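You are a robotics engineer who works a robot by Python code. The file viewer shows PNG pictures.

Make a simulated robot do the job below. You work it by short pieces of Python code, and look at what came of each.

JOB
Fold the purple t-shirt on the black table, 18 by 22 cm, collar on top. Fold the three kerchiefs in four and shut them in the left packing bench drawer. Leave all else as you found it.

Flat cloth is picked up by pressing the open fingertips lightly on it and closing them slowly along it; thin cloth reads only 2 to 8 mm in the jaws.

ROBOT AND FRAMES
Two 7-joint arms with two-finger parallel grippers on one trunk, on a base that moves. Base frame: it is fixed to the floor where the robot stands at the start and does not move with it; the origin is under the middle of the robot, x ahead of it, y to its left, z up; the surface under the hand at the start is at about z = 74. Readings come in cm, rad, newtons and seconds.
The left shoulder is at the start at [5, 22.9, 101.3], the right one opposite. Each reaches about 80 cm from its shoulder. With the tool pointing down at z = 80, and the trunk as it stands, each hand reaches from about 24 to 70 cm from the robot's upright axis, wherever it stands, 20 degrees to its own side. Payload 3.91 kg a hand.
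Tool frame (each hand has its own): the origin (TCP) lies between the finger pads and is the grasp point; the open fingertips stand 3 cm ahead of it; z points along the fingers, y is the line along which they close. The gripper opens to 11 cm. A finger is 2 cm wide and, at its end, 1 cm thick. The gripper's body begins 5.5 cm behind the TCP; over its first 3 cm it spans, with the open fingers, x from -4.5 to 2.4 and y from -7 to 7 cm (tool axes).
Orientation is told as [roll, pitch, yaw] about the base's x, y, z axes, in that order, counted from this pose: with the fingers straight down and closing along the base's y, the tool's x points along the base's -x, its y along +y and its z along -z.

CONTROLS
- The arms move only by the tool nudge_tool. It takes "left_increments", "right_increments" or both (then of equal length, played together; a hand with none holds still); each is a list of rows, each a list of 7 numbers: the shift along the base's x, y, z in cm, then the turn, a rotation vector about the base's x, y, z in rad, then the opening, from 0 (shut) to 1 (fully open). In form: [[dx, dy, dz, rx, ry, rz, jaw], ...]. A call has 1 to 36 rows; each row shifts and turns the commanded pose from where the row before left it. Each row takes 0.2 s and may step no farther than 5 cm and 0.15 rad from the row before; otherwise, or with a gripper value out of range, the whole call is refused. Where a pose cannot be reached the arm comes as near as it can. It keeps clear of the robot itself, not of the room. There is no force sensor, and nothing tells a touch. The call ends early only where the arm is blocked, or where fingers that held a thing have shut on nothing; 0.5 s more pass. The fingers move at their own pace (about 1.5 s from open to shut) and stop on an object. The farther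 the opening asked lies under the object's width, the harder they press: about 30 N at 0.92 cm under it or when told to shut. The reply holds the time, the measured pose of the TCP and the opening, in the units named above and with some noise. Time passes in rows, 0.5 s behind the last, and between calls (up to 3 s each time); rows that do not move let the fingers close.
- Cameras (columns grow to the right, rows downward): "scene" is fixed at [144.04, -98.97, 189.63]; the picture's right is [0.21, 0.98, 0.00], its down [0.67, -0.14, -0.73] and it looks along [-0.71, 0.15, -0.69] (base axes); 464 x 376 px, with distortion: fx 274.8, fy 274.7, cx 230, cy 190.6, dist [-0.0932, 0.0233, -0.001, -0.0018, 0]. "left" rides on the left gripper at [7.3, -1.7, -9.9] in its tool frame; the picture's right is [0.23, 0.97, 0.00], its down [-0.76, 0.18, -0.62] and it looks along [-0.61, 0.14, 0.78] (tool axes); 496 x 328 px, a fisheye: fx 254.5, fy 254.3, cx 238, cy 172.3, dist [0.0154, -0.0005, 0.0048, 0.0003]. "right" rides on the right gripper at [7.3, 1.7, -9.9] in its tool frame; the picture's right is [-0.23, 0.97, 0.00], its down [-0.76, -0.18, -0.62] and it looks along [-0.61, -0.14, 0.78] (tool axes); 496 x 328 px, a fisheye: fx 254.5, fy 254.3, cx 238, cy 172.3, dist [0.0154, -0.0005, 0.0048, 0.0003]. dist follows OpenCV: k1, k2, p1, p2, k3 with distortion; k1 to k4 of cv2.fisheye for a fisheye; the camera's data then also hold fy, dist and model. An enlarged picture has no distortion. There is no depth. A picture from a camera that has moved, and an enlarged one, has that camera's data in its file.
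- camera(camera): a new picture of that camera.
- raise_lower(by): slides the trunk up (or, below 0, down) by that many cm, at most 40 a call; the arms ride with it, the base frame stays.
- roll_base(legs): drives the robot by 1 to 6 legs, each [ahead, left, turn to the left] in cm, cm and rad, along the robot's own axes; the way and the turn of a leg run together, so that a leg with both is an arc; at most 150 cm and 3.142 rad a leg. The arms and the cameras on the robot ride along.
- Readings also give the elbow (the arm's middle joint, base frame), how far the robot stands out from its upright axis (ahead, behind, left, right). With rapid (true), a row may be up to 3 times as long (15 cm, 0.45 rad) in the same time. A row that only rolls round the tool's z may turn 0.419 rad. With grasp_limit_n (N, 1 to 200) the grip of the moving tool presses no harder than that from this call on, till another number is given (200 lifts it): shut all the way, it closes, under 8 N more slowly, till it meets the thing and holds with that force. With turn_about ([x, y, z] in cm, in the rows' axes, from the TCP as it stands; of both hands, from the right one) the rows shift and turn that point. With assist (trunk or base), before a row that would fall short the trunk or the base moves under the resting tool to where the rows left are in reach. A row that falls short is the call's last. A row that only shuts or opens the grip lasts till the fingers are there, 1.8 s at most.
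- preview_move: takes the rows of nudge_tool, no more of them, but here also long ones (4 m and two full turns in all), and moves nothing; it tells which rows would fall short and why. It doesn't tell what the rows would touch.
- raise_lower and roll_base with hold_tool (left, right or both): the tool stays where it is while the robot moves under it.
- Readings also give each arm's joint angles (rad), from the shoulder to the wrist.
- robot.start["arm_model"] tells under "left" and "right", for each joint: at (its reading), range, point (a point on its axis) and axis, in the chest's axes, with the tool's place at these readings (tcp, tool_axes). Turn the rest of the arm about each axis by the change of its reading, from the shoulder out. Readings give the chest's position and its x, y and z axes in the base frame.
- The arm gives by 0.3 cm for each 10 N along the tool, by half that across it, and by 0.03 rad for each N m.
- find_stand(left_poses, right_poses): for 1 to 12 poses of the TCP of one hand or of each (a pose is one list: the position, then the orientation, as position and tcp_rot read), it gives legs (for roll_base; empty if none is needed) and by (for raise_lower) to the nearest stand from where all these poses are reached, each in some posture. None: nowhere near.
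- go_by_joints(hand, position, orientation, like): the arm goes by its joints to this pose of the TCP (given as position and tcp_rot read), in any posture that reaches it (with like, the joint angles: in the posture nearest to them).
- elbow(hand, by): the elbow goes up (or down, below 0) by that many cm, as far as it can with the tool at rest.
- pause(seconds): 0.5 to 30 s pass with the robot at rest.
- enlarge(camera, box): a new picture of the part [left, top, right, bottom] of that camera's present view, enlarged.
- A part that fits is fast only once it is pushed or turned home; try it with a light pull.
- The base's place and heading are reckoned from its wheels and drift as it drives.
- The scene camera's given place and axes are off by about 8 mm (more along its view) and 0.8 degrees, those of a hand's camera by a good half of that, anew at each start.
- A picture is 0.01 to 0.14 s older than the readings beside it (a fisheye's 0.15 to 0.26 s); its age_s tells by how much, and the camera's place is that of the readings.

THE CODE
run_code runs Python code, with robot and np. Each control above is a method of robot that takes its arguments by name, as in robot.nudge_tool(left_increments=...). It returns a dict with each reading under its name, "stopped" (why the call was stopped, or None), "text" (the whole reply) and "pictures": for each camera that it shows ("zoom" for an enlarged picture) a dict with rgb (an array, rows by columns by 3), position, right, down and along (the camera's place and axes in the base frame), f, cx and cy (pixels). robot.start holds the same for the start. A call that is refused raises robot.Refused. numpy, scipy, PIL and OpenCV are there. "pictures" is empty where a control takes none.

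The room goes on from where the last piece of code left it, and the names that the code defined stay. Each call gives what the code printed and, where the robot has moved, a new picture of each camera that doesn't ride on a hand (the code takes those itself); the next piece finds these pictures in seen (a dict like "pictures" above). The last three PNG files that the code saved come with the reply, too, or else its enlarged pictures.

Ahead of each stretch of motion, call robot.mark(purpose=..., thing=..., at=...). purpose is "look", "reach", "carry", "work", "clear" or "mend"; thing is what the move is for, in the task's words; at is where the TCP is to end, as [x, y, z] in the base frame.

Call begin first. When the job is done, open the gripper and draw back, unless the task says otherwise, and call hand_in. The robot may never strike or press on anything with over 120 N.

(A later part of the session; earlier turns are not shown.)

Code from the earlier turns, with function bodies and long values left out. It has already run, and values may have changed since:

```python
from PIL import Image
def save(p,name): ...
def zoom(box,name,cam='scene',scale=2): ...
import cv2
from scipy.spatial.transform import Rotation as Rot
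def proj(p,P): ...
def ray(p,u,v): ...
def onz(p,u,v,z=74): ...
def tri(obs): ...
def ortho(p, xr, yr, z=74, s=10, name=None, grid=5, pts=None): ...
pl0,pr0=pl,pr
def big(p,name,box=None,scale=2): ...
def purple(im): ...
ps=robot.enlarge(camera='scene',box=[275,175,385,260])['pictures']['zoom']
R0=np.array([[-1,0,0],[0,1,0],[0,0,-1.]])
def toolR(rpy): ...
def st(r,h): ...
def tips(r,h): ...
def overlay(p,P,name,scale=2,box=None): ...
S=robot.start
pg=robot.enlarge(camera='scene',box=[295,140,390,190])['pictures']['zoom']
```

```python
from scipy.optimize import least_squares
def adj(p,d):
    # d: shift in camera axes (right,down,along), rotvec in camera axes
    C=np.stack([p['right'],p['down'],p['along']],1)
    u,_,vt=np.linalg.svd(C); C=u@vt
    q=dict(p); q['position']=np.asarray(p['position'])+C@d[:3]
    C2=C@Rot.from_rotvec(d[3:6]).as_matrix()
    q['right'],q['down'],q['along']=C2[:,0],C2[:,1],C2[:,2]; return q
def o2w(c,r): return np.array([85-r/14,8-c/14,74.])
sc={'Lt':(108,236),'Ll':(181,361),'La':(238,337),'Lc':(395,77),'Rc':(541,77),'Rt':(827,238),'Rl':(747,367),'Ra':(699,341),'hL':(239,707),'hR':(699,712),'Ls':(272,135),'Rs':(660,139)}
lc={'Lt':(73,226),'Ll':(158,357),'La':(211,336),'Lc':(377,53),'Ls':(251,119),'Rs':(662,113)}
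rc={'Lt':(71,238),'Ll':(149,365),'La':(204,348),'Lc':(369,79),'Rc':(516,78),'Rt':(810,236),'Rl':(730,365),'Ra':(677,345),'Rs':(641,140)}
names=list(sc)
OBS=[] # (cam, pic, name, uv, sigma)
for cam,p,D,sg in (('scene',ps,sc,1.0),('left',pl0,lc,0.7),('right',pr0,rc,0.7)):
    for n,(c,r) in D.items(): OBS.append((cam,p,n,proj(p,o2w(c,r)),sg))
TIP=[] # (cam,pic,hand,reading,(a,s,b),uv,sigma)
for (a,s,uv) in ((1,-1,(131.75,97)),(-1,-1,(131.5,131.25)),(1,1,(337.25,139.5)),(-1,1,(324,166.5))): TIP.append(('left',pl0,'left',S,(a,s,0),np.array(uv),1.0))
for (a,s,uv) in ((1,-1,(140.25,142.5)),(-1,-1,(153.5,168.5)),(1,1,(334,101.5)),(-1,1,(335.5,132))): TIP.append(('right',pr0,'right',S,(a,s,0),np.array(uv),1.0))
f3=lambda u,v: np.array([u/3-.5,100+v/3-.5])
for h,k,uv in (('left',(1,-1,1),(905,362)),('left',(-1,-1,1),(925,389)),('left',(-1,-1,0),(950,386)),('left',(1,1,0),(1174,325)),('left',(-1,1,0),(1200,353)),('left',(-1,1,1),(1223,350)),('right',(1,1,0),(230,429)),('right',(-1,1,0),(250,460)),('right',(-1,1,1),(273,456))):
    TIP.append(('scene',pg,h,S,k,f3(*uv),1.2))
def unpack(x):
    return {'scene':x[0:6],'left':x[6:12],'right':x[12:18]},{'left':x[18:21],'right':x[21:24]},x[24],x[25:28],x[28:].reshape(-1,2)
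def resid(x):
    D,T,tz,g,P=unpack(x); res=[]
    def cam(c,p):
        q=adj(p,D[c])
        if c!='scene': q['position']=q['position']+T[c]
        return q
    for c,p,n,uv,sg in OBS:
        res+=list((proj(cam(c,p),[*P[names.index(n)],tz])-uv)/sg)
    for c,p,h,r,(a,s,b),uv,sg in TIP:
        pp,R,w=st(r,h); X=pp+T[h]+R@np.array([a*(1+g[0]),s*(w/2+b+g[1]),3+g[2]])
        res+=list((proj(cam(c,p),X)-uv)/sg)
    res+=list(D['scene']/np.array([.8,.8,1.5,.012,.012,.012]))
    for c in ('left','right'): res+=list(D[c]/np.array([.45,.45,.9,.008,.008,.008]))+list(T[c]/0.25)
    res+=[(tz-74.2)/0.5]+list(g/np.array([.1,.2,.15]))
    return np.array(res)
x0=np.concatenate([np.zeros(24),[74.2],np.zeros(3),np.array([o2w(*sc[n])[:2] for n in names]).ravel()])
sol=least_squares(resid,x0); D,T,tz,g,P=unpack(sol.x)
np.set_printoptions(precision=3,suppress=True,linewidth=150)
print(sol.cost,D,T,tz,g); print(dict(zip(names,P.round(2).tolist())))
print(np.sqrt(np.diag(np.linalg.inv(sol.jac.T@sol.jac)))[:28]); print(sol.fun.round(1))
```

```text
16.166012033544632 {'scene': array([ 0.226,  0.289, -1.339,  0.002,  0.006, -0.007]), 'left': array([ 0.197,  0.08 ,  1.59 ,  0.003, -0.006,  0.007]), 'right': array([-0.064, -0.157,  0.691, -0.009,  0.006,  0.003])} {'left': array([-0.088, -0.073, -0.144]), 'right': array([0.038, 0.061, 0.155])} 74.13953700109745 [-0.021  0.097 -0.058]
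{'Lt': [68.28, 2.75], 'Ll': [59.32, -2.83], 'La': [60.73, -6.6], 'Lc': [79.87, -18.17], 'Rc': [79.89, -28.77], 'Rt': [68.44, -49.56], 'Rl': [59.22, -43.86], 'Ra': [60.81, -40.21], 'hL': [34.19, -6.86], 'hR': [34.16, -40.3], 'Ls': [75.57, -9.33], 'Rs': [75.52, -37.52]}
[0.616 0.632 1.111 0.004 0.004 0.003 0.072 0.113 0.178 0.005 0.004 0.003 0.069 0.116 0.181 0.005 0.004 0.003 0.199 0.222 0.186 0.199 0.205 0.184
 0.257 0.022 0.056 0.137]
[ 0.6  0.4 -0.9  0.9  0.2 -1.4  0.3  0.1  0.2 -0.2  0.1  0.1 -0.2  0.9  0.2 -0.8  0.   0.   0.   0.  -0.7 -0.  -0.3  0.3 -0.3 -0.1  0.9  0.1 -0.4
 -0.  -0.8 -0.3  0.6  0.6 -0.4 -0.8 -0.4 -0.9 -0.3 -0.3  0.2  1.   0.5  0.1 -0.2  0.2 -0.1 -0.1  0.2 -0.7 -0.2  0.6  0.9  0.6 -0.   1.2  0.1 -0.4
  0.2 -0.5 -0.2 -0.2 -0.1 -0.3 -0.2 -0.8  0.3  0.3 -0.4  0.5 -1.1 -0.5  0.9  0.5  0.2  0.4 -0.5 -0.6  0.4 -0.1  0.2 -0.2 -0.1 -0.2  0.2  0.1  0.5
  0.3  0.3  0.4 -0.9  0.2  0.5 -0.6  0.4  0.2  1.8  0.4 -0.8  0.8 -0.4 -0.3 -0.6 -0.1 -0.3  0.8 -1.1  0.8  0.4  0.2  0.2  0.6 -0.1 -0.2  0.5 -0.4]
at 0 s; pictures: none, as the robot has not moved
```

```python
CAL={k:v.copy() for k,v in D.items()}
def shot(cam):
    return adj(robot.camera(camera=cam)['pictures'][cam],CAL[cam])
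def zs(box,cam='scene'):
    return adj(robot.enlarge(camera=cam,box=box)['pictures']['zoom'],CAL[cam])
p=zs([280,130,350,190])
im=cv2.resize(np.asarray(p['rgb']).astype(np.uint8),None,fx=2,fy=2,interpolation=cv2.INTER_CUBIC)
def line(im,p,A,B,col,sc=2):
    a,b=proj(p,np.array([A,B],float)); cv2.line(im,tuple(((a+.5)*sc).astype(int).tolist()),tuple(((b+.5)*sc).astype(int).tolist()),col,1)
for z,col in ((60,(0,255,255)),(72,(255,0,0)),(85,(255,255,0))):
    for x in (0,10,20): line(im,p,[x,-20,z],[x,20,z],col)
    for y in (-10,0,10): line(im,p,[0,y,z],[20,y,z],col)
line(im,p,[0,0,40],[0,0,110],(255,255,255))
Image.fromarray(im).save('o1.png')
AM=S['arm_model']
def fk(h,q,chest=None):
    m=AM[h]; Rm=np.eye(3); t=np.zeros(3); pts=[]
    for i in range(7):
        a=np.array(m['axis'][i]); a=a/np.linalg.norm(a); c=np.array(m['point'][i])
        pts.append(Rm@c+t)
        Ri=Rot.from_rotvec(a*(q[i]-m['at'][i])).as_matrix()
        t=Rm@(c-Ri@c)+t; Rm=Rm@Ri
    return Rm@np.array(m['tcp'])+t, Rm@np.array(m['tool_axes']).T, np.array(pts)
print(fk('left',AM['left']['at'])[:2])
pz=zs([150,160,440,310])
ortho(pz,(15,105),(-125,35),z=74.1,s=7,name='o2.png',grid=10)
```

```text
(array([45.81,  3.72, -2.95]), array([[-1.   , -0.003,  0.004],
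       [-0.003,  1.   , -0.002],
       [-0.004, -0.002, -1.   ]]))
at 0 s; pictures: o1.png, o2.png
```

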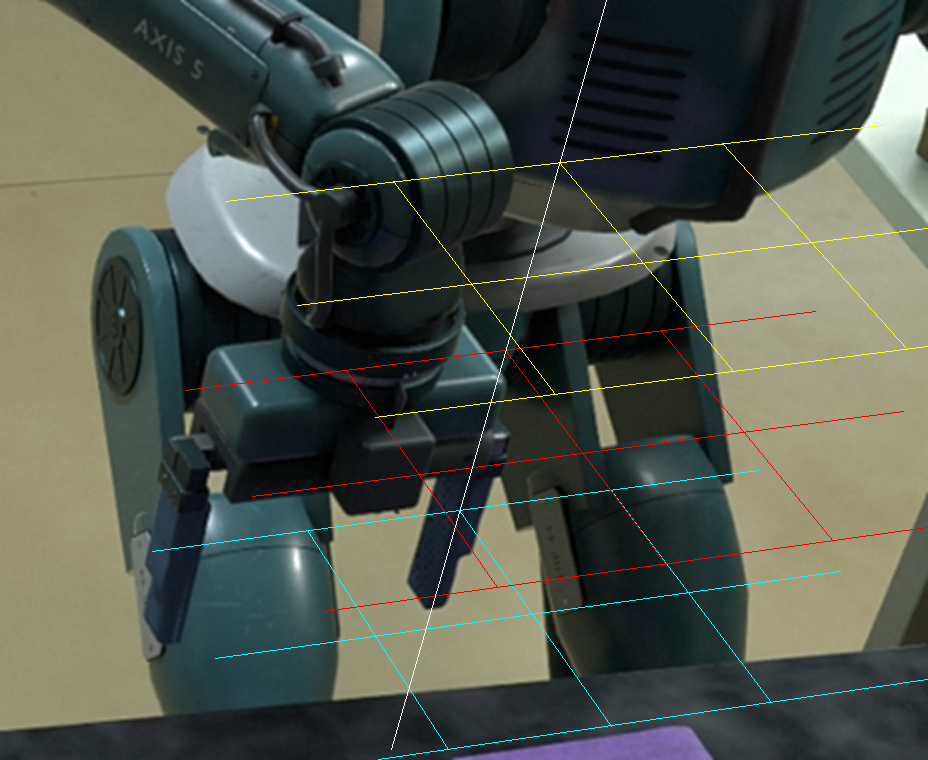

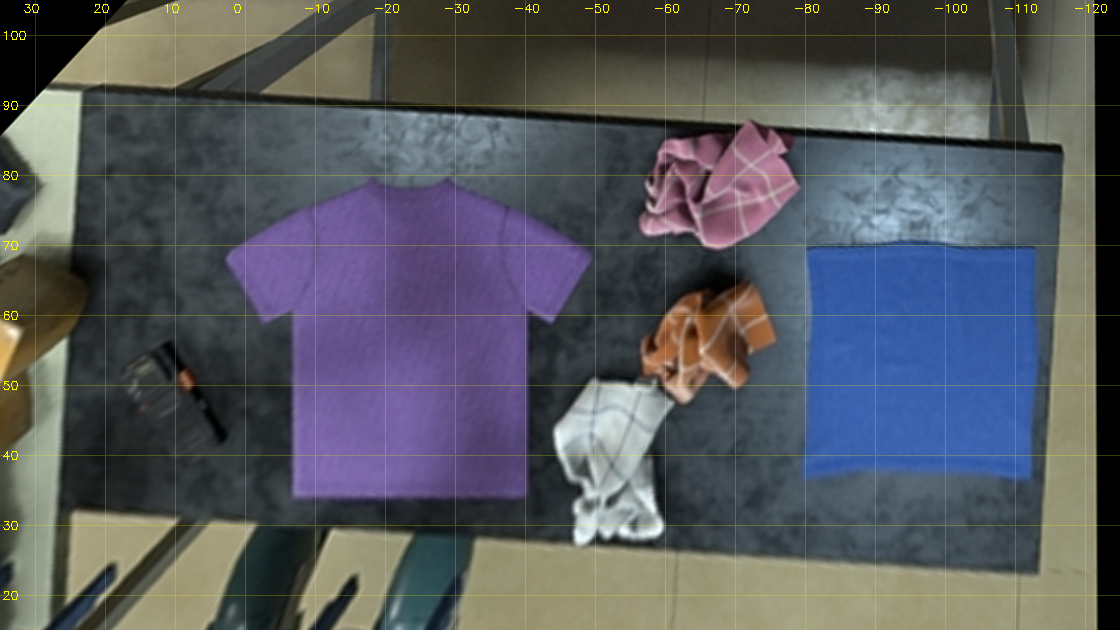

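```python
from scipy.spatial.transform import Slerp
from scipy.interpolate import CubicSpline, PchipInterpolator
H=('left','right')
CMD={h:[np.array(S[h+'_position']),Rot.from_euler('xyz',S[h+'_tcp_rot']),1.0] for h in H}
LAST=S
def RR(o): return o if isinstance(o,Rot) else Rot.from_euler('xyz',o)
def Y(deg,pitch=0,roll=0): # yaw of the hand, then lean about base y and x
    return Rot.from_euler('x',roll,degrees=True)*Rot.from_euler('y',pitch,degrees=True)*Rot.from_euler('z',deg,degrees=True)
def sync(r,hands=H):
    for h in hands: CMD[h][0]=np.array(r[h+'_position']); CMD[h][1]=RR(r[h+'_tcp_rot'])
def show(r):
    s='t=%.1f stop=%s base=%s'%(r['time'],r['stopped'],r.get('robot x, y, heading'))
    for h in H: s+='\n  %s p=%s rpy=%s w=%.2f dcmd=%s'%(h[0],r[h+'_position'],np.degrees(r[h+'_tcp_rot']).round(1).tolist(),r[h+'_grip_width'],(np.array(r[h+'_position'])-CMD[h][0]).round(2).tolist())
    print(s)
def prev(h,wps,start=None,verbose=True):
    p,Rq=(CMD[h][0],CMD[h][1]); rows=[]
    for w in wps:
        q=np.array(w[0],float); R2=RR(w[1]); rows.append([*(q-p),*(R2*Rq.inv()).as_rotvec(),0.3]); p,Rq=q,R2
    return rows
def pv(L=None,R=None):
    kw={}
    if L: kw['left_increments']=prev('left',L)
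    if R: kw['right_increments']=prev('right',R)
    r=robot.preview_move(**kw); print(r['text']); return r
Z=77.1
r=pv(L=[([27,-15.5,85],Y(0)),([27,-15.5,Z],Y(0)),([27,-9,83],Y(0)),([27,-2.5,Z],Y(0))],R=[([58.5,-24,85],Y(0)),([58.5,-24,Z],Y(0)),([58.5,-9,90],Y(0)),([58.5,6,Z],Y(0))])
print(r.keys())
r=pv(L=[([58.5,24,85],Y(0)),([58.5,24,Z],Y(0)),([58.5,9,90],Y(0)),([58.5,-6,Z],Y(0))],R=[([27,15.5,85],Y(0)),([27,15.5,Z],Y(0)),([27,9,83],Y(0)),([27,2.5,Z],Y(0))])
r=pv(L=[([50,7,85],Y(-90)),([63,7,Z],Y(-90)),([45,7,90],Y(-90)),([24,7,Z],Y(-90))],R=[([50,-7,85],Y(90)),([63,-7,Z],Y(90)),([45,-7,90],Y(90)),([24,-7,Z],Y(90))])
```

```text
right hand would fall short: row 1, 2, 3, 4 (row 1: joint 1, 2 at its end (1 is at the shoulder); short by 2.9 cm and 0.0 rad; no clear posture reaches the last pose from here; it does with the base 10.0 cm ahead and 0.0 to the left and the trunk moved by 15.0; it does with the tool turned by [0.367, -0.367, 0.0] rad about the base axes; with assist the robot looks for a place from which the rows are in reach)
dict_keys(['stopped', 'text', 'right hand would fall short', 'pictures'])
right hand would fall short: row 1, 2, 3, 4 (row 1: joint 1, 2 at its end (1 is at the shoulder); short by 26.2 cm and 0.0 rad; another posture of the arm reaches the last pose; with assist the robot looks for a place from which the rows are in reach)
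left hand would fall short: row 1, 2, 3, 4 (row 1: joint 7 at its end (1 is at the shoulder); short by 5.0 cm and 0.559 rad; another posture of the arm reaches the last pose; with assist the robot looks for a place from which the rows are in reach)
right hand would fall short: row 1, 2, 3, 4 (row 1: joint 1, 2 at its end (1 is at the shoulder); short by 8.8 cm and 0.401 rad; another posture of the arm reaches the last pose; with assist the robot looks for a place from which the rows are in reach)
at 0 s; pictures: scene
```

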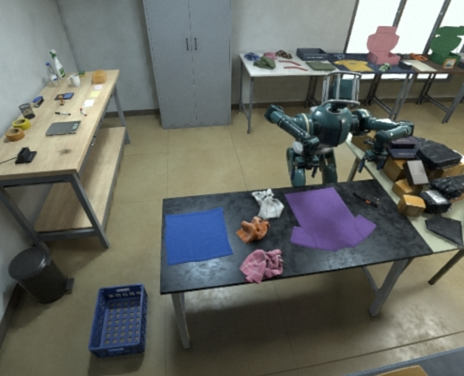

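```python
LIM=np.array(AM['left']['range'])
def ik(h,pos,ori,q0,base=(0,0,0),cz=101.29,wq=0.02,elbow_z=None):
    Rb=Rot.from_euler('z',base[2]); p=Rb.inv().apply(np.array(pos,float)-[base[0],base[1],cz]); Rt=(Rb.inv()*RR(ori)).as_matrix()@R0
    q0=np.clip(np.array(q0,float),LIM[:,0]+1e-3,LIM[:,1]-1e-3)
    def f(q):
        t,Rm,pts=fk(h,q); r=[*(t-p),*(20*Rot.from_matrix(Rm@Rt.T).as_rotvec()),*(wq*(q-q0))]
        if elbow_z is not None: r.append(0.02*(pts[3][2]-elbow_z))
        return r
    s=least_squares(f,q0,bounds=(LIM[:,0],LIM[:,1])); t,Rm,pts=fk(h,s.x)
    return s.x,float(np.linalg.norm(s.fun[:6])),pts[3]
QN=np.array([1.7,0.4,-1.5,1.4,1.8,-1.6,1.2])
for pos,o in [([27,-15.5,Z],Y(0)),([27,-2.5,Z],Y(0)),([58.5,24,Z],Y(0)),([58.5,9,90],Y(0)),([58.5,-6,Z],Y(0)),([57,-6,Z],Y(0,-15)),([58.5,-6,Z],Y(0,-15)),([63,7,Z],Y(-90)),([45,7,90],Y(-90)),([24,7,Z],Y(-90)),([40,15,Z],Y(0)),([40,15,Z],Y(90)),([40,15,120],Y(0))]:
    q,e,el=ik('left',pos,o,QN,elbow_z=5); print(pos,np.degrees(o.as_euler('xyz')).round(),q.round(2),round(e,2),el.round(1))
q,e,el=ik('right',[58.5,-24,Z],Y(0),QN,elbow_z=5); print(q,e,el)
```

```text
[27, -15.5, 77.1] [0. 0. 0.] [ 1.76 -0.3  -1.86  1.64  1.74 -1.21  1.88] 0.0 [33.7 12.   5. ]
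[27, -2.5, 77.1] [0. 0. 0.] [ 1.75  0.11 -1.89  2.09  1.58 -1.22  1.95] 0.0 [35.6 24.5  5. ]
[58.5, 24, 77.1] [0. 0. 0.] [ 1.79  0.48 -2.2   1.12  2.   -1.2   0.5 ] 0.0 [32.8 35.9  4.9]
[58.5, 9, 90] [0. 0. 0.] [ 1.74  0.23 -1.62  0.97  1.71 -1.65  0.75] 0.0 [35.2 27.9  5. ]
[58.5, -6, 77.1] [0. 0. 0.] [ 1.58 -0.4  -2.35  0.27  2.33 -1.39  0.59] 0.03 [33.   9.5 -1.2]
[57, -6, 77.1] [  0. -15.   0.] [ 1.77 -0.16 -2.19  0.99  1.88 -1.03  1.09] 0.0 [34.9 16.3  4.9]
[58.5, -6, 77.1] [  0. -15.   0.] [ 1.78 -0.22 -2.28  0.89  2.01 -1.01  1.  ] 0.0 [34.6 14.7  4.8]
[63, 7, 77.1] [  0.   0. -90.] [ 1.67 -0.15 -2.57  0.45  2.56 -1.29 -1.18] 0.01 [35.5 17.2  1.5]
[45, 7, 90] [  0.   0. -90.] [ 1.74  0.45 -1.55  1.68  1.74 -1.65 -0.33] 0.0 [33.3 34.6  5. ]
[24, 7, 77.1] [  0.   0. -90.] [ 1.77  0.41 -1.96  2.42  1.46 -1.23  0.42] 0.0 [33.7 33.6  5. ]
[40, 15, 77.1] [0. 0. 0.] [ 1.81  0.69 -2.02  2.    1.61 -1.22  1.26] 0.0 [29.5 41.3  5. ]
[40, 15, 77.1] [ 0.  0. 90.] [ 1.81  0.69 -2.03  2.    1.61 -1.22  2.83] 0.0 [29.5 41.3  5. ]
[40, 15, 120] [0. 0. 0.] [ 2.55  0.44 -1.84  1.24  2.37 -2.01  0.86] 0.01 [21.6 34.2 23.7]
[ 1.787  0.484 -2.198  1.123  1.995 -1.201  0.497] 5.4860905050265e-05 [ 32.793 -35.885   4.894]
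at 0 s; pictures: none, as the robot has not moved
```

```python
def base(r): return np.array(r['robot x, y, heading'])
def upd(r,s=True):
    global LAST; LAST=r
    if s: sync(r)
    show(r); return r
robot.mark(purpose='reach',thing='purple t-shirt, right sleeve and hem corner',at=[67.3,-47.3,77.1])
r=upd(robot.roll_base(legs=[[10,-23.3,0]]))
B=base(r)
qR,e,el=ik('right',[67.3,-47.3,88],Y(0),QN,B,elbow_z=5); print(qR,e)
qL,e,el=ik('left',[35.8,-37.8,88],Y(0),QN,B,elbow_z=5); print(qL,e)
r=upd(robot.go_by_joints(hand='right',position=[67.3,-47.3,88],orientation=[0,0,0],like=qR.tolist()))
print(r['text'])
```

```text
t=2.7 stop=None base=[9.76, -23.44, -0.003]
  l p=[55.65, -19.62, 98.35] rpy=[-0.1, -0.2, 0.2] w=10.99 dcmd=[0.0, 0.0, 0.0]
  r p=[54.27, -60.22, 98.17] rpy=[0.3, 0.1, -0.4] w=10.99 dcmd=[0.0, 0.0, 0.0]
[ 1.769  0.588 -1.736  1.179  1.744 -1.584  0.576] 2.2198047183309e-05
[ 1.734 -0.207 -1.502  1.707  1.734 -1.583  1.923] 2.4926204698315683e-05
t=7.6 stop=None base=[9.77, -23.47, -0.003]
  l p=[55.67, -19.67, 98.35] rpy=[-0.1, -0.2, 0.2] w=10.99 dcmd=[0.0, 0.0, 0.0]
  r p=[67.3, -47.39, 88.0] rpy=[0.1, 0.2, 0.1] w=10.99 dcmd=[0.0, 0.0, 0.0]
time: 7.6
left_position: [55.67, -19.67, 98.35]
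left_tcp_rot: [-0.002, -0.003, 0.003]
left_grip_width: 10.99
left_joint angles: [1.95, 0.312, -1.574, 1.478, -1.223, 1.71, -1.95]
left_elbow: [42.89, 7.1, 112.39]
right_position: [67.3, -47.39, 88.0]
right_tcp_rot: [0.002, 0.004, 0.002]
right_grip_width: 10.99
right_joint angles: [1.78, 0.597, -1.756, 1.187, 1.759, -1.578, 0.572]
right_elbow: [41.09, -62.1, 106.5]
trunk travel left (down, up): [-23.3, 27.0]
robot x, y, heading: [9.77, -23.47, -0.003]
stands out: [62.0, 30.0, 36.0, 46.0]
chest position: [9.85, -23.4, 101.28]
chest axes: [[1.0, 0.0, 0.0], [0.0, 1.0, 0.0], [0.0, 0.0, 1.0]]
at 8 s; pictures: scene
```

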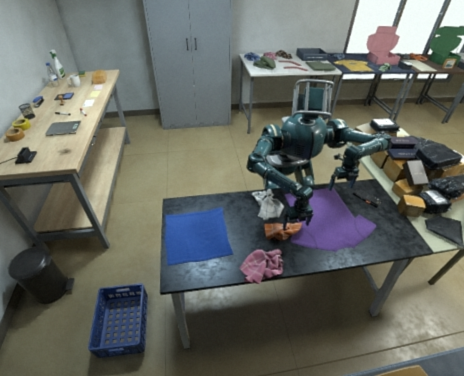

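```python
robot.mark(purpose='reach',thing='purple t-shirt, right hem corner',at=[35.8,-37.8,77.1])
r=upd(robot.go_by_joints(hand='left',position=[35.8,-37.8,88],orientation=[0,0,0],like=qL.tolist()))
print(r['left_joint angles'])
robot_time=r['time']
pl=shot('left'); pr=shot('right')
ortho(pr,(55,85),(-65,-25),z=74.1,s=20,name='o1.png')
ortho(pl,(25,60),(-55,-15),z=74.1,s=20,name='o2.png')
ps=zs([255,140,385,260]); big(ps,'o3.png')
```

```text
t=13.4 stop=None base=[9.77, -23.47, -0.003]
  l p=[35.81, -37.79, 87.97] rpy=[-0.1, 0.1, 0.1] w=10.99 dcmd=[0.0, 0.0, 0.0]
  r p=[67.3, -47.38, 87.95] rpy=[0.2, 0.2, 0.1] w=10.99 dcmd=[0.0, 0.0, 0.0]
[1.717, -0.211, -1.487, 1.707, 1.719, -1.6, 1.929]
at 13 s; pictures: scene, o1.png, o2.png, o3.png
```

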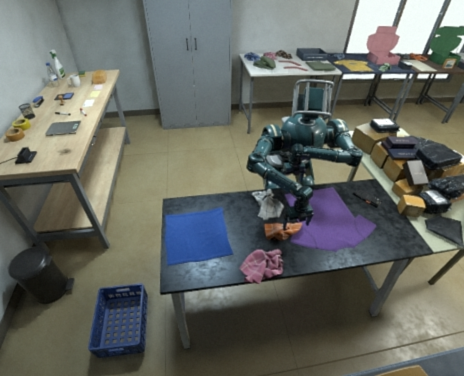

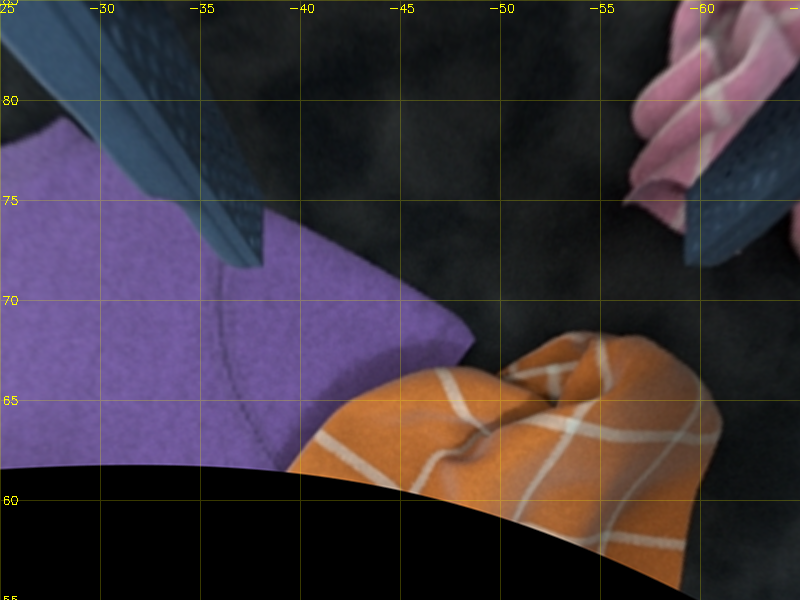

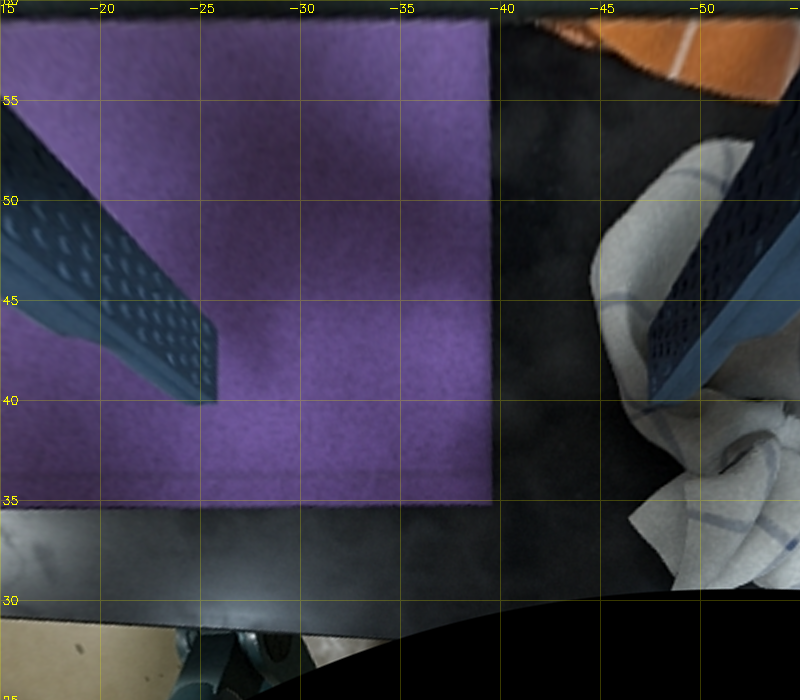

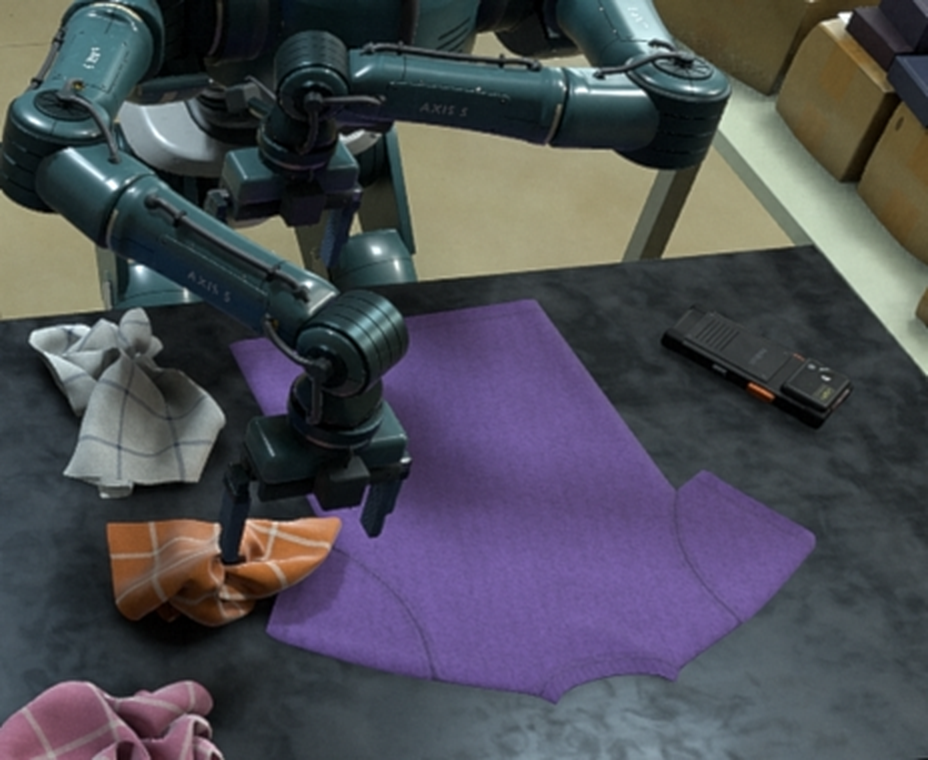

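```python
ps=zs([240,195,320,270]); big(ps,'o1.png')
big(pr,'o2.png')
pz=zs([150,160,440,310])
ortho(pz,(20,95),(-100,0),z=74.1,s=9,name='o3.png',grid=5)
```

```text
at 13 s; pictures: o1.png, o2.png, o3.png
```

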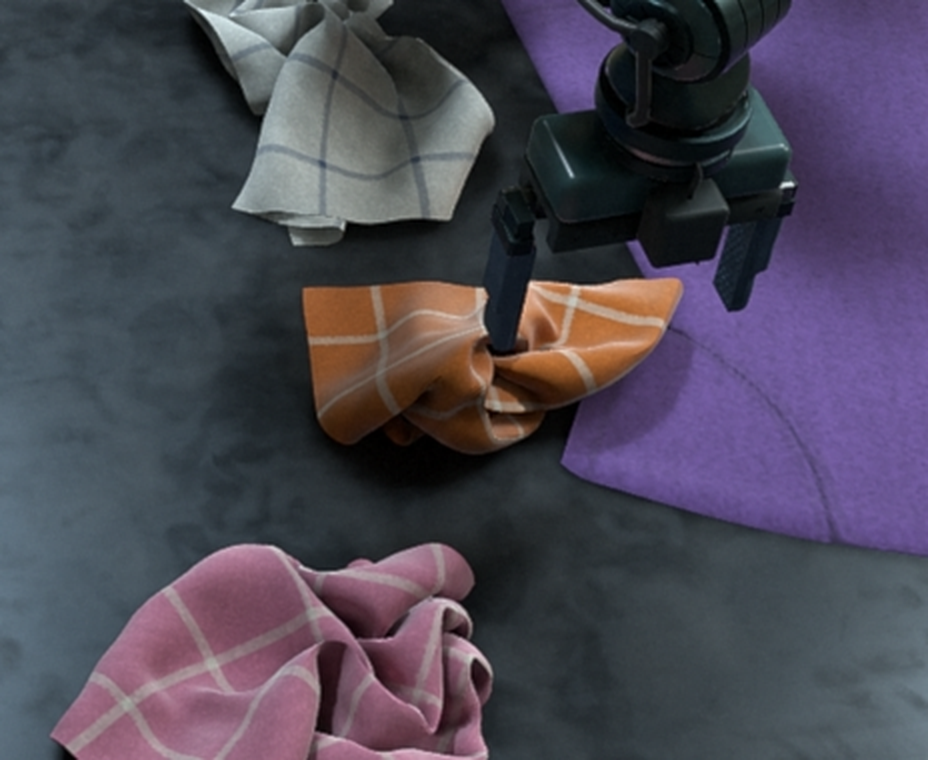

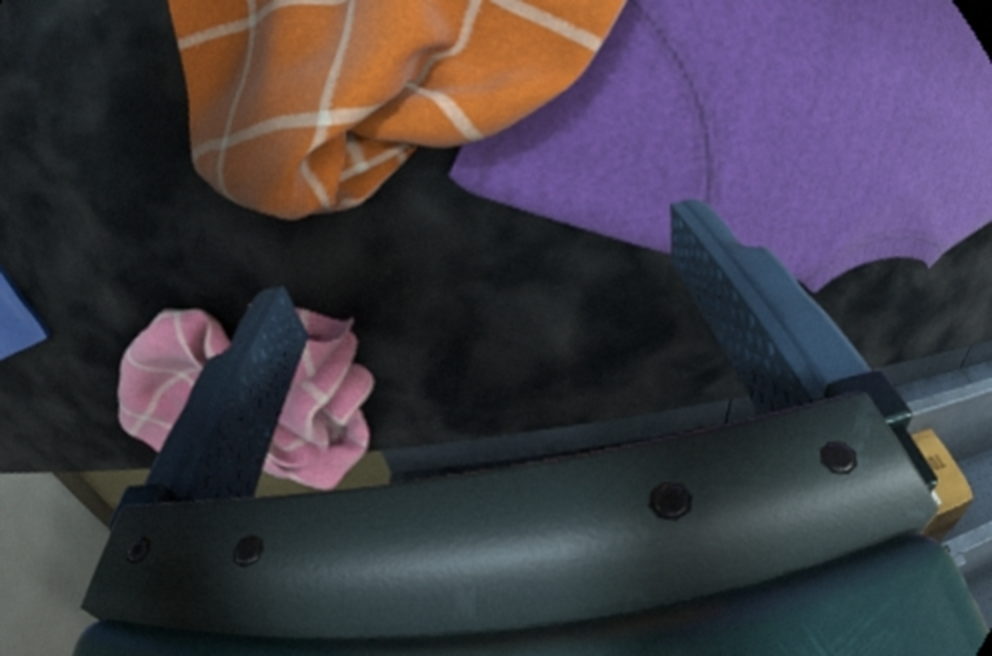

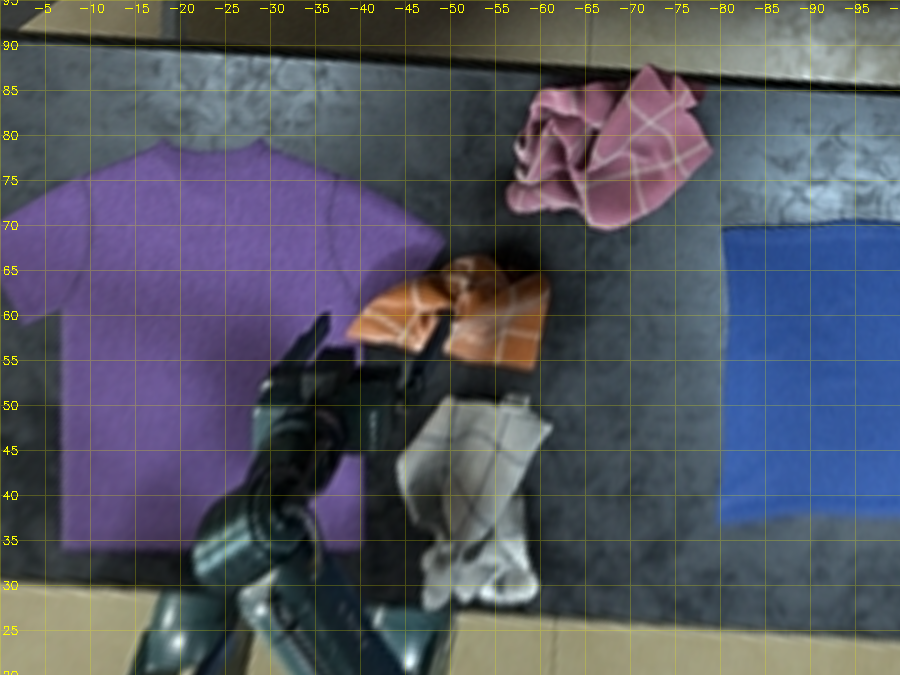

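```python
from scipy.interpolate import CubicHermiteSpline
def traj(h,wps):
    # wps: (rows, pos|None, ori|None, jaw_cm|None); smooth through the points
    ts=[0]; Ps=[CMD[h][0].copy()]; Rs=[CMD[h][1]]; Js=[CMD[h][2]]
    for w in wps:
        n,p,o,j=(list(w)+[None]*4)[:4]
        ts.append(ts[-1]+n); Ps.append(Ps[-1] if p is None else np.array(p,float)); Rs.append(Rs[-1] if o is None else RR(o)); Js.append(Js[-1] if j is None else j/11.)
    ts=np.array(ts,float); Ps=np.array(Ps); tt=np.arange(1,ts[-1]+1)
    def herm(V):
        d=PchipInterpolator(ts,V).derivative()(ts); d[0]*=0.3; d[-1]*=0.3
        return CubicHermiteSpline(ts,V,d)(tt)
    P=herm(Ps); O=Slerp(ts,Rot.concatenate(Rs))(tt); J=np.interp(tt,ts,Js)
    return [(P[i],O[i],float(J[i])) for i in range(len(tt))]
def torows(h,tr):
    p,o=CMD[h][0],CMD[h][1]; rows=[]
    for (q,o2,j) in tr:
        if 0<j<1.25/11: j=1.25/11
        rows.append([*map(float,(np.array(q)-p)),*map(float,(o2*o.inv()).as_rotvec()),float(np.clip(j,0,1))]); p,o=np.array(q),o2
    return rows
def play(L=None,R=None,preview=False,quiet=False,**kw):
    global LAST
    trs={h:list(t) for h,t in (('left',L),('right',R)) if t}
    n=max(len(t) for t in trs.values())
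    for t in trs.values(): t+= [t[-1]]*(n-len(t))
    if preview:
        k=max(1,int(np.ceil(n/36)))
        r=robot.preview_move(**{h+'_increments':torows(h,t[k-1::k]) for h,t in trs.items()}); print('preview:',r['text'])
        for h,t in trs.items():
            a=np.array(torows(h,t)); print(h,n,'rows; max step %.2f cm %.3f rad'%(np.linalg.norm(a[:,:3],axis=1).max(),np.linalg.norm(a[:,3:6],axis=1).max()))
        return r
    for i in range(0,n,36):
        part={h:t[i:i+36] for h,t in trs.items()}
        r=robot.nudge_tool(**{h+'_increments':torows(h,t) for h,t in part.items()},**kw); LAST=r
        for h,t in part.items(): CMD[h]=[np.array(t[-1][0]),t[-1][1],t[-1][2]]
        if r['stopped'] or 'short' in r['text']:
            print('STOP',r['text']); show(r); sync(r,list(part)); raise RuntimeError('stopped')
    if not quiet: show(r)
    return r
def mv(L=None,R=None,**kw):
    return play(traj('left',L) if L else None,traj('right',R) if R else None,**kw)
robot.mark(purpose='mend',thing='orange kerchief, off the t-shirt',at=[61.5,-52.8,78.6])
mv(R=[(4,[62,-52.6,84],Y(0),8.5),(4,[61.5,-52.8,78.6],None,8)])
mv(R=[(6,None,None,1.5),(1,None,None,0)])
r=mv(R=[(4,[61.5,-54,85])])
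ps=zs([235,185,325,270]); big(ps,'o1.png'); pr=shot('right'); big(pr,'o2.png')
```

```text
t=15.4 stop=None base=[9.77, -23.47, -0.003]
  l p=[35.81, -37.8, 88.01] rpy=[-0.2, 0.0, 0.0] w=10.99 dcmd=[0.0, -0.01, 0.04]
  r p=[61.53, -52.75, 78.66] rpy=[-0.1, -0.3, -0.1] w=8.05 dcmd=[0.03, 0.05, 0.06]
t=19.3 stop=None base=[9.77, -23.47, -0.003]
  l p=[35.81, -37.79, 88.0] rpy=[-0.2, 0.0, 0.0] w=10.99 dcmd=[0.0, 0.0, 0.03]
  r p=[61.52, -52.73, 78.65] rpy=[-0.1, -0.3, -0.1] w=0.35 dcmd=[0.02, 0.07, 0.05]
t=20.8 stop=None base=[9.77, -23.47, -0.003]
  l p=[35.81, -37.79, 87.99] rpy=[-0.2, 0.0, 0.0] w=10.99 dcmd=[0.0, 0.0, 0.02]
  r p=[61.43, -53.99, 85.12] rpy=[-0.1, -0.3, -0.1] w=0.35 dcmd=[-0.07, 0.01, 0.12]
at 21 s; pictures: scene, o1.png, o2.png
```

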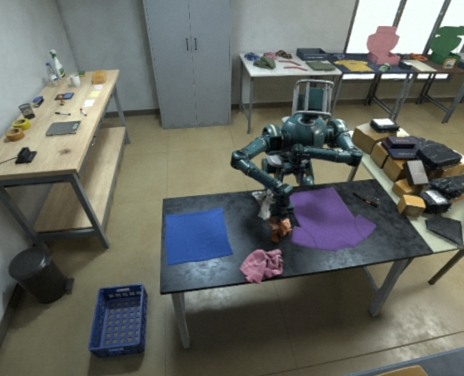

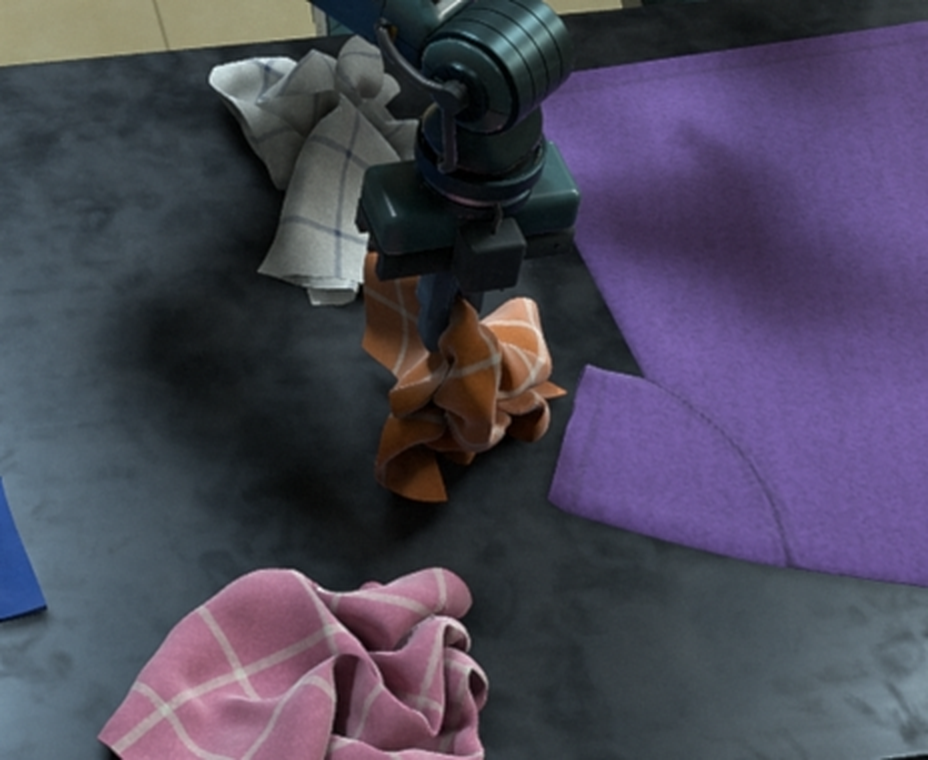

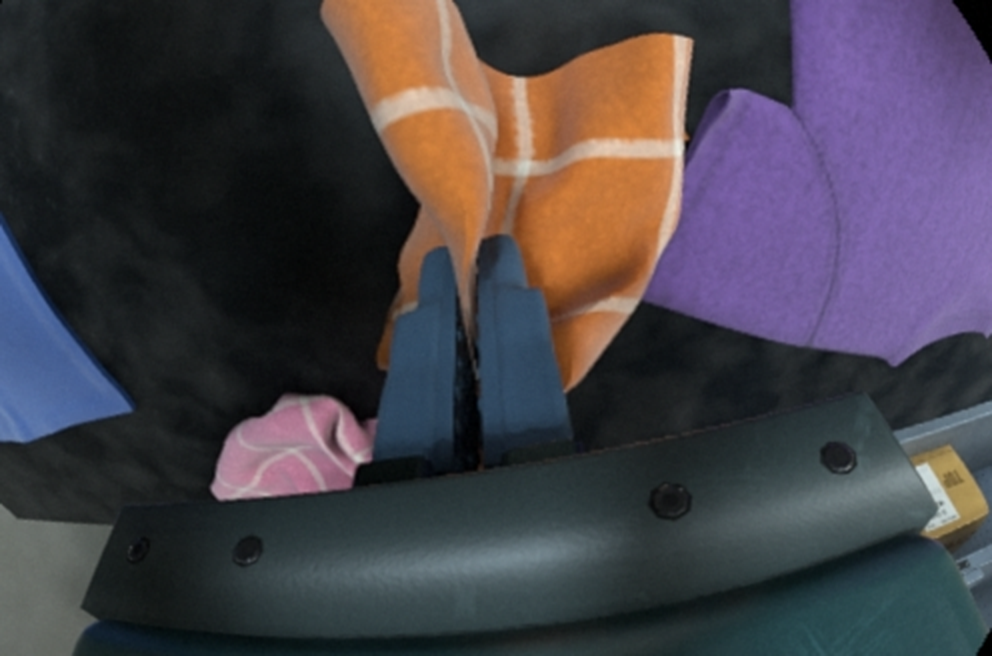

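```python
robot.mark(purpose='mend',thing='orange kerchief, to the free far side',at=[79,-49,80])
w=[(4,[64,-55,94],Y(5,-3)),(5,[76,-50.5,93],Y(25,-18)),(5,[79,-49,81],Y(30,-20))]
mv(R=w,preview=True)
r=mv(R=w)
ps=zs([240,200,330,285]); big(ps,'o1.png'); pr=shot('right'); big(pr,'o2.png')
ortho(ps,(50,95),(-85,-25),z=74.1,s=12,name='o3.png',grid=5)
```

```text
preview: every row is in reach
right 14 rows; max step 3.33 cm 0.087 rad
t=24.2 stop=None base=[9.77, -23.47, -0.003]
  l p=[35.81, -37.79, 87.97] rpy=[-0.2, 0.0, 0.0] w=10.99 dcmd=[0.0, 0.0, 0.0]
  r p=[79.05, -48.95, 81.05] rpy=[-10.4, -17.4, 31.3] w=0.35 dcmd=[0.05, 0.05, 0.05]
at 24 s; pictures: scene, o1.png, o2.png, o3.png
```

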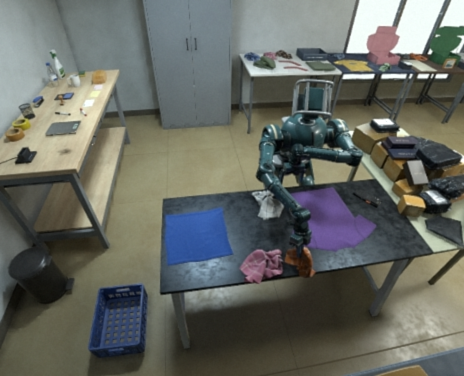

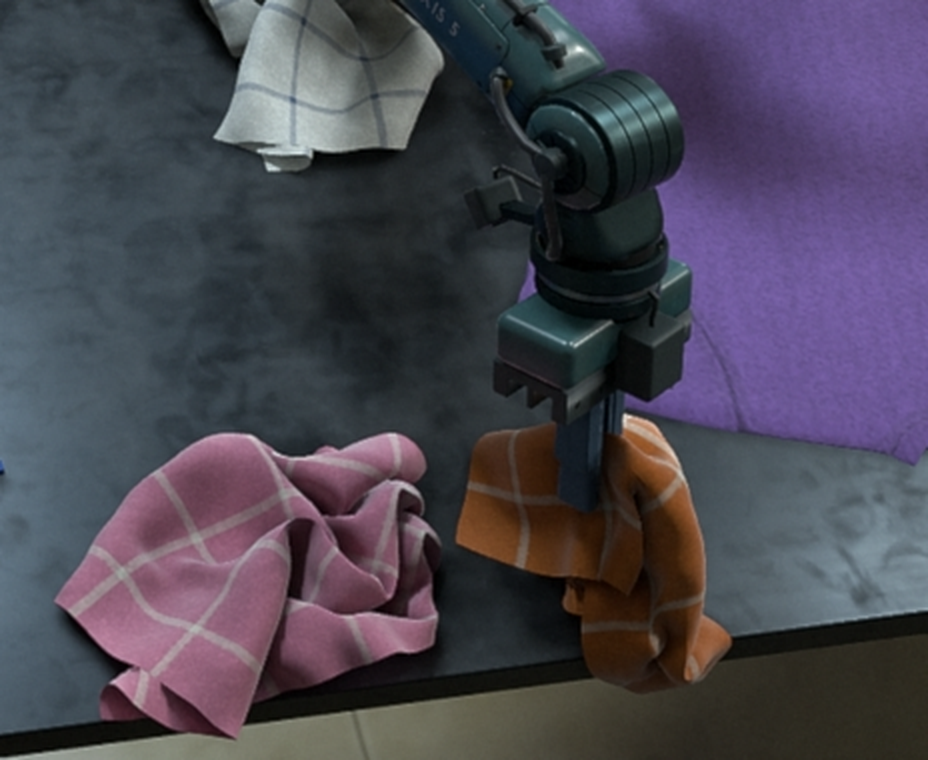

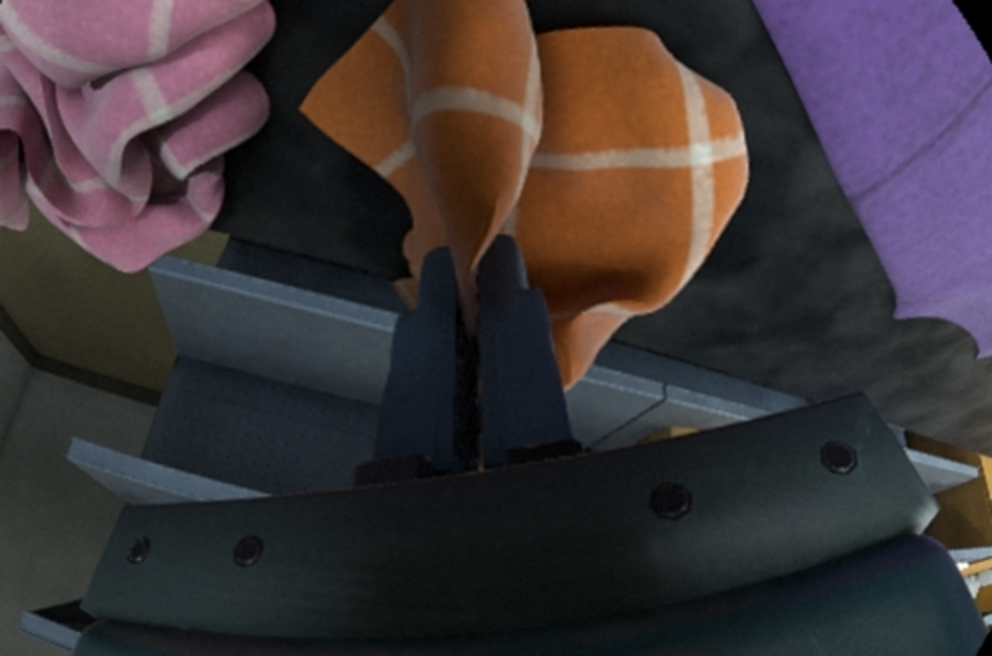

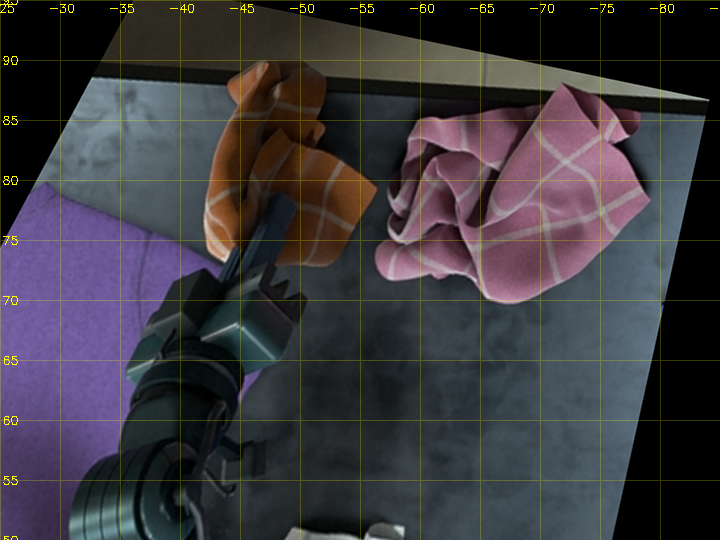

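```python
mv(R=[(3,[76.8,-50.2,79.6]),(3,None,None,5)])
robot.mark(purpose='reach',thing='purple t-shirt, right sleeve and hem corner',at=[67,-46.3,77.1])
mv(R=[(3,[74.5,-49.5,87],Y(22,-15),5),(4,[67.5,-46.5,86],Y(5,-3),4),(3,[67,-46.2,82],Y(0),3.6)],L=[(10,[36.2,-37.2,82],Y(0),3.6)])
pl=shot('left'); pr=shot('right')
ortho(pr,(58,82),(-60,-30),z=74.1,s=25,name='o1.png',grid=2)
ortho(pl,(28,52),(-52,-22),z=74.1,s=25,name='o2.png',grid=2)
ps=zs([240,180,340,285]); big(ps,'o3.png')
```

```text
t=26.0 stop=None base=[9.77, -23.47, -0.003]
  l p=[35.81, -37.8, 87.99] rpy=[-0.2, 0.0, 0.0] w=10.99 dcmd=[0.0, -0.01, 0.02]
  r p=[76.81, -50.11, 79.62] rpy=[-10.6, -17.4, 31.3] w=5.04 dcmd=[0.01, 0.09, 0.02]
t=28.5 stop=None base=[9.77, -23.47, -0.003]
  l p=[36.19, -37.28, 81.96] rpy=[-0.1, 0.1, -0.1] w=3.59 dcmd=[-0.01, -0.08, -0.04]
  r p=[66.96, -46.08, 81.99] rpy=[0.0, -0.5, -0.2] w=3.61 dcmd=[-0.04, 0.12, -0.01]
at 28 s; pictures: scene, o1.png, o2.png, o3.png
```

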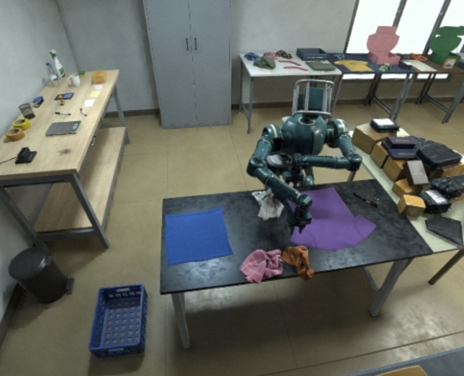

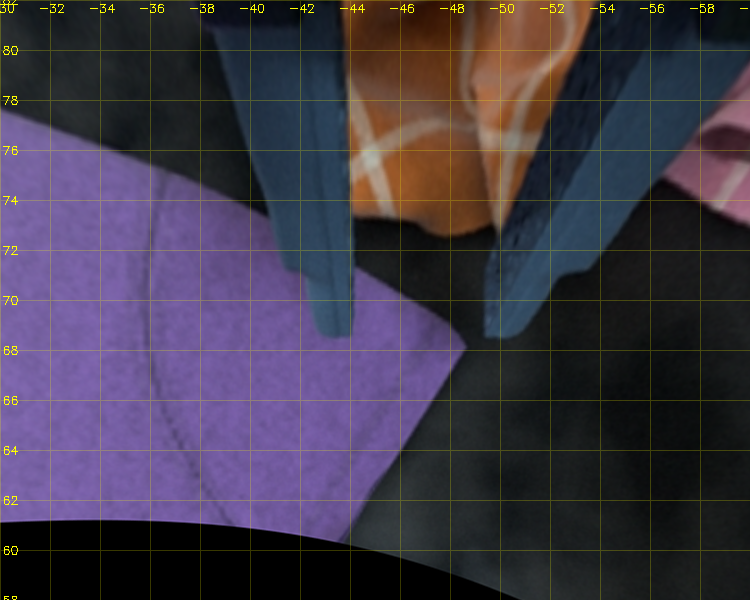

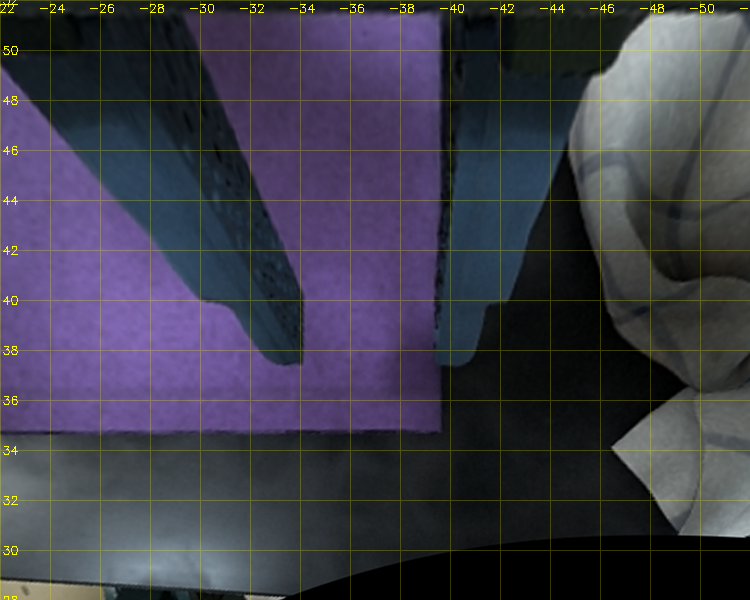

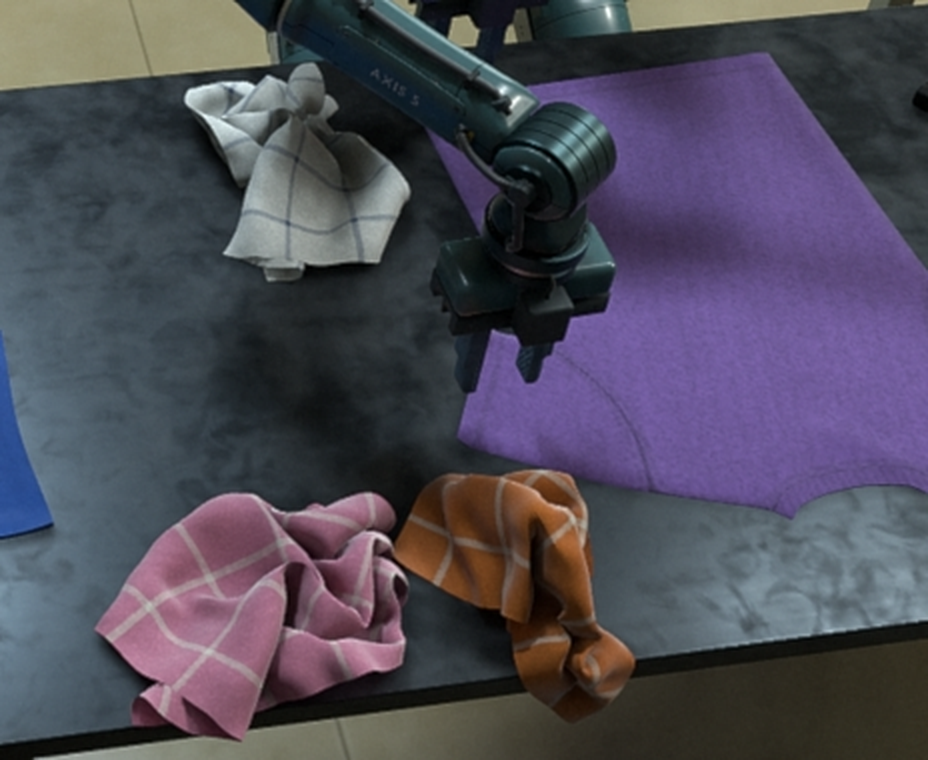

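```python
r=mv(R=[(4,[67.6,-45.7,78],Y(0),3.0),(3,[67.6,-45.7,76.9])],L=[(4,[36.6,-37.5,78],Y(0),3.0),(3,[36.6,-37.5,76.9])])
pl=shot('left'); pr=shot('right'); big(pl,'o1.png'); big(pr,'o2.png')
```

```text
t=30.1 stop=None base=[9.77, -23.47, -0.003]
  l p=[36.58, -37.55, 77.26] rpy=[0.0, 0.0, -0.1] w=2.97 dcmd=[-0.02, -0.05, 0.36]
  r p=[67.6, -45.65, 77.24] rpy=[0.0, -0.6, -0.1] w=3.01 dcmd=[0.0, 0.05, 0.34]
at 30 s; pictures: scene, o1.png, o2.png
```

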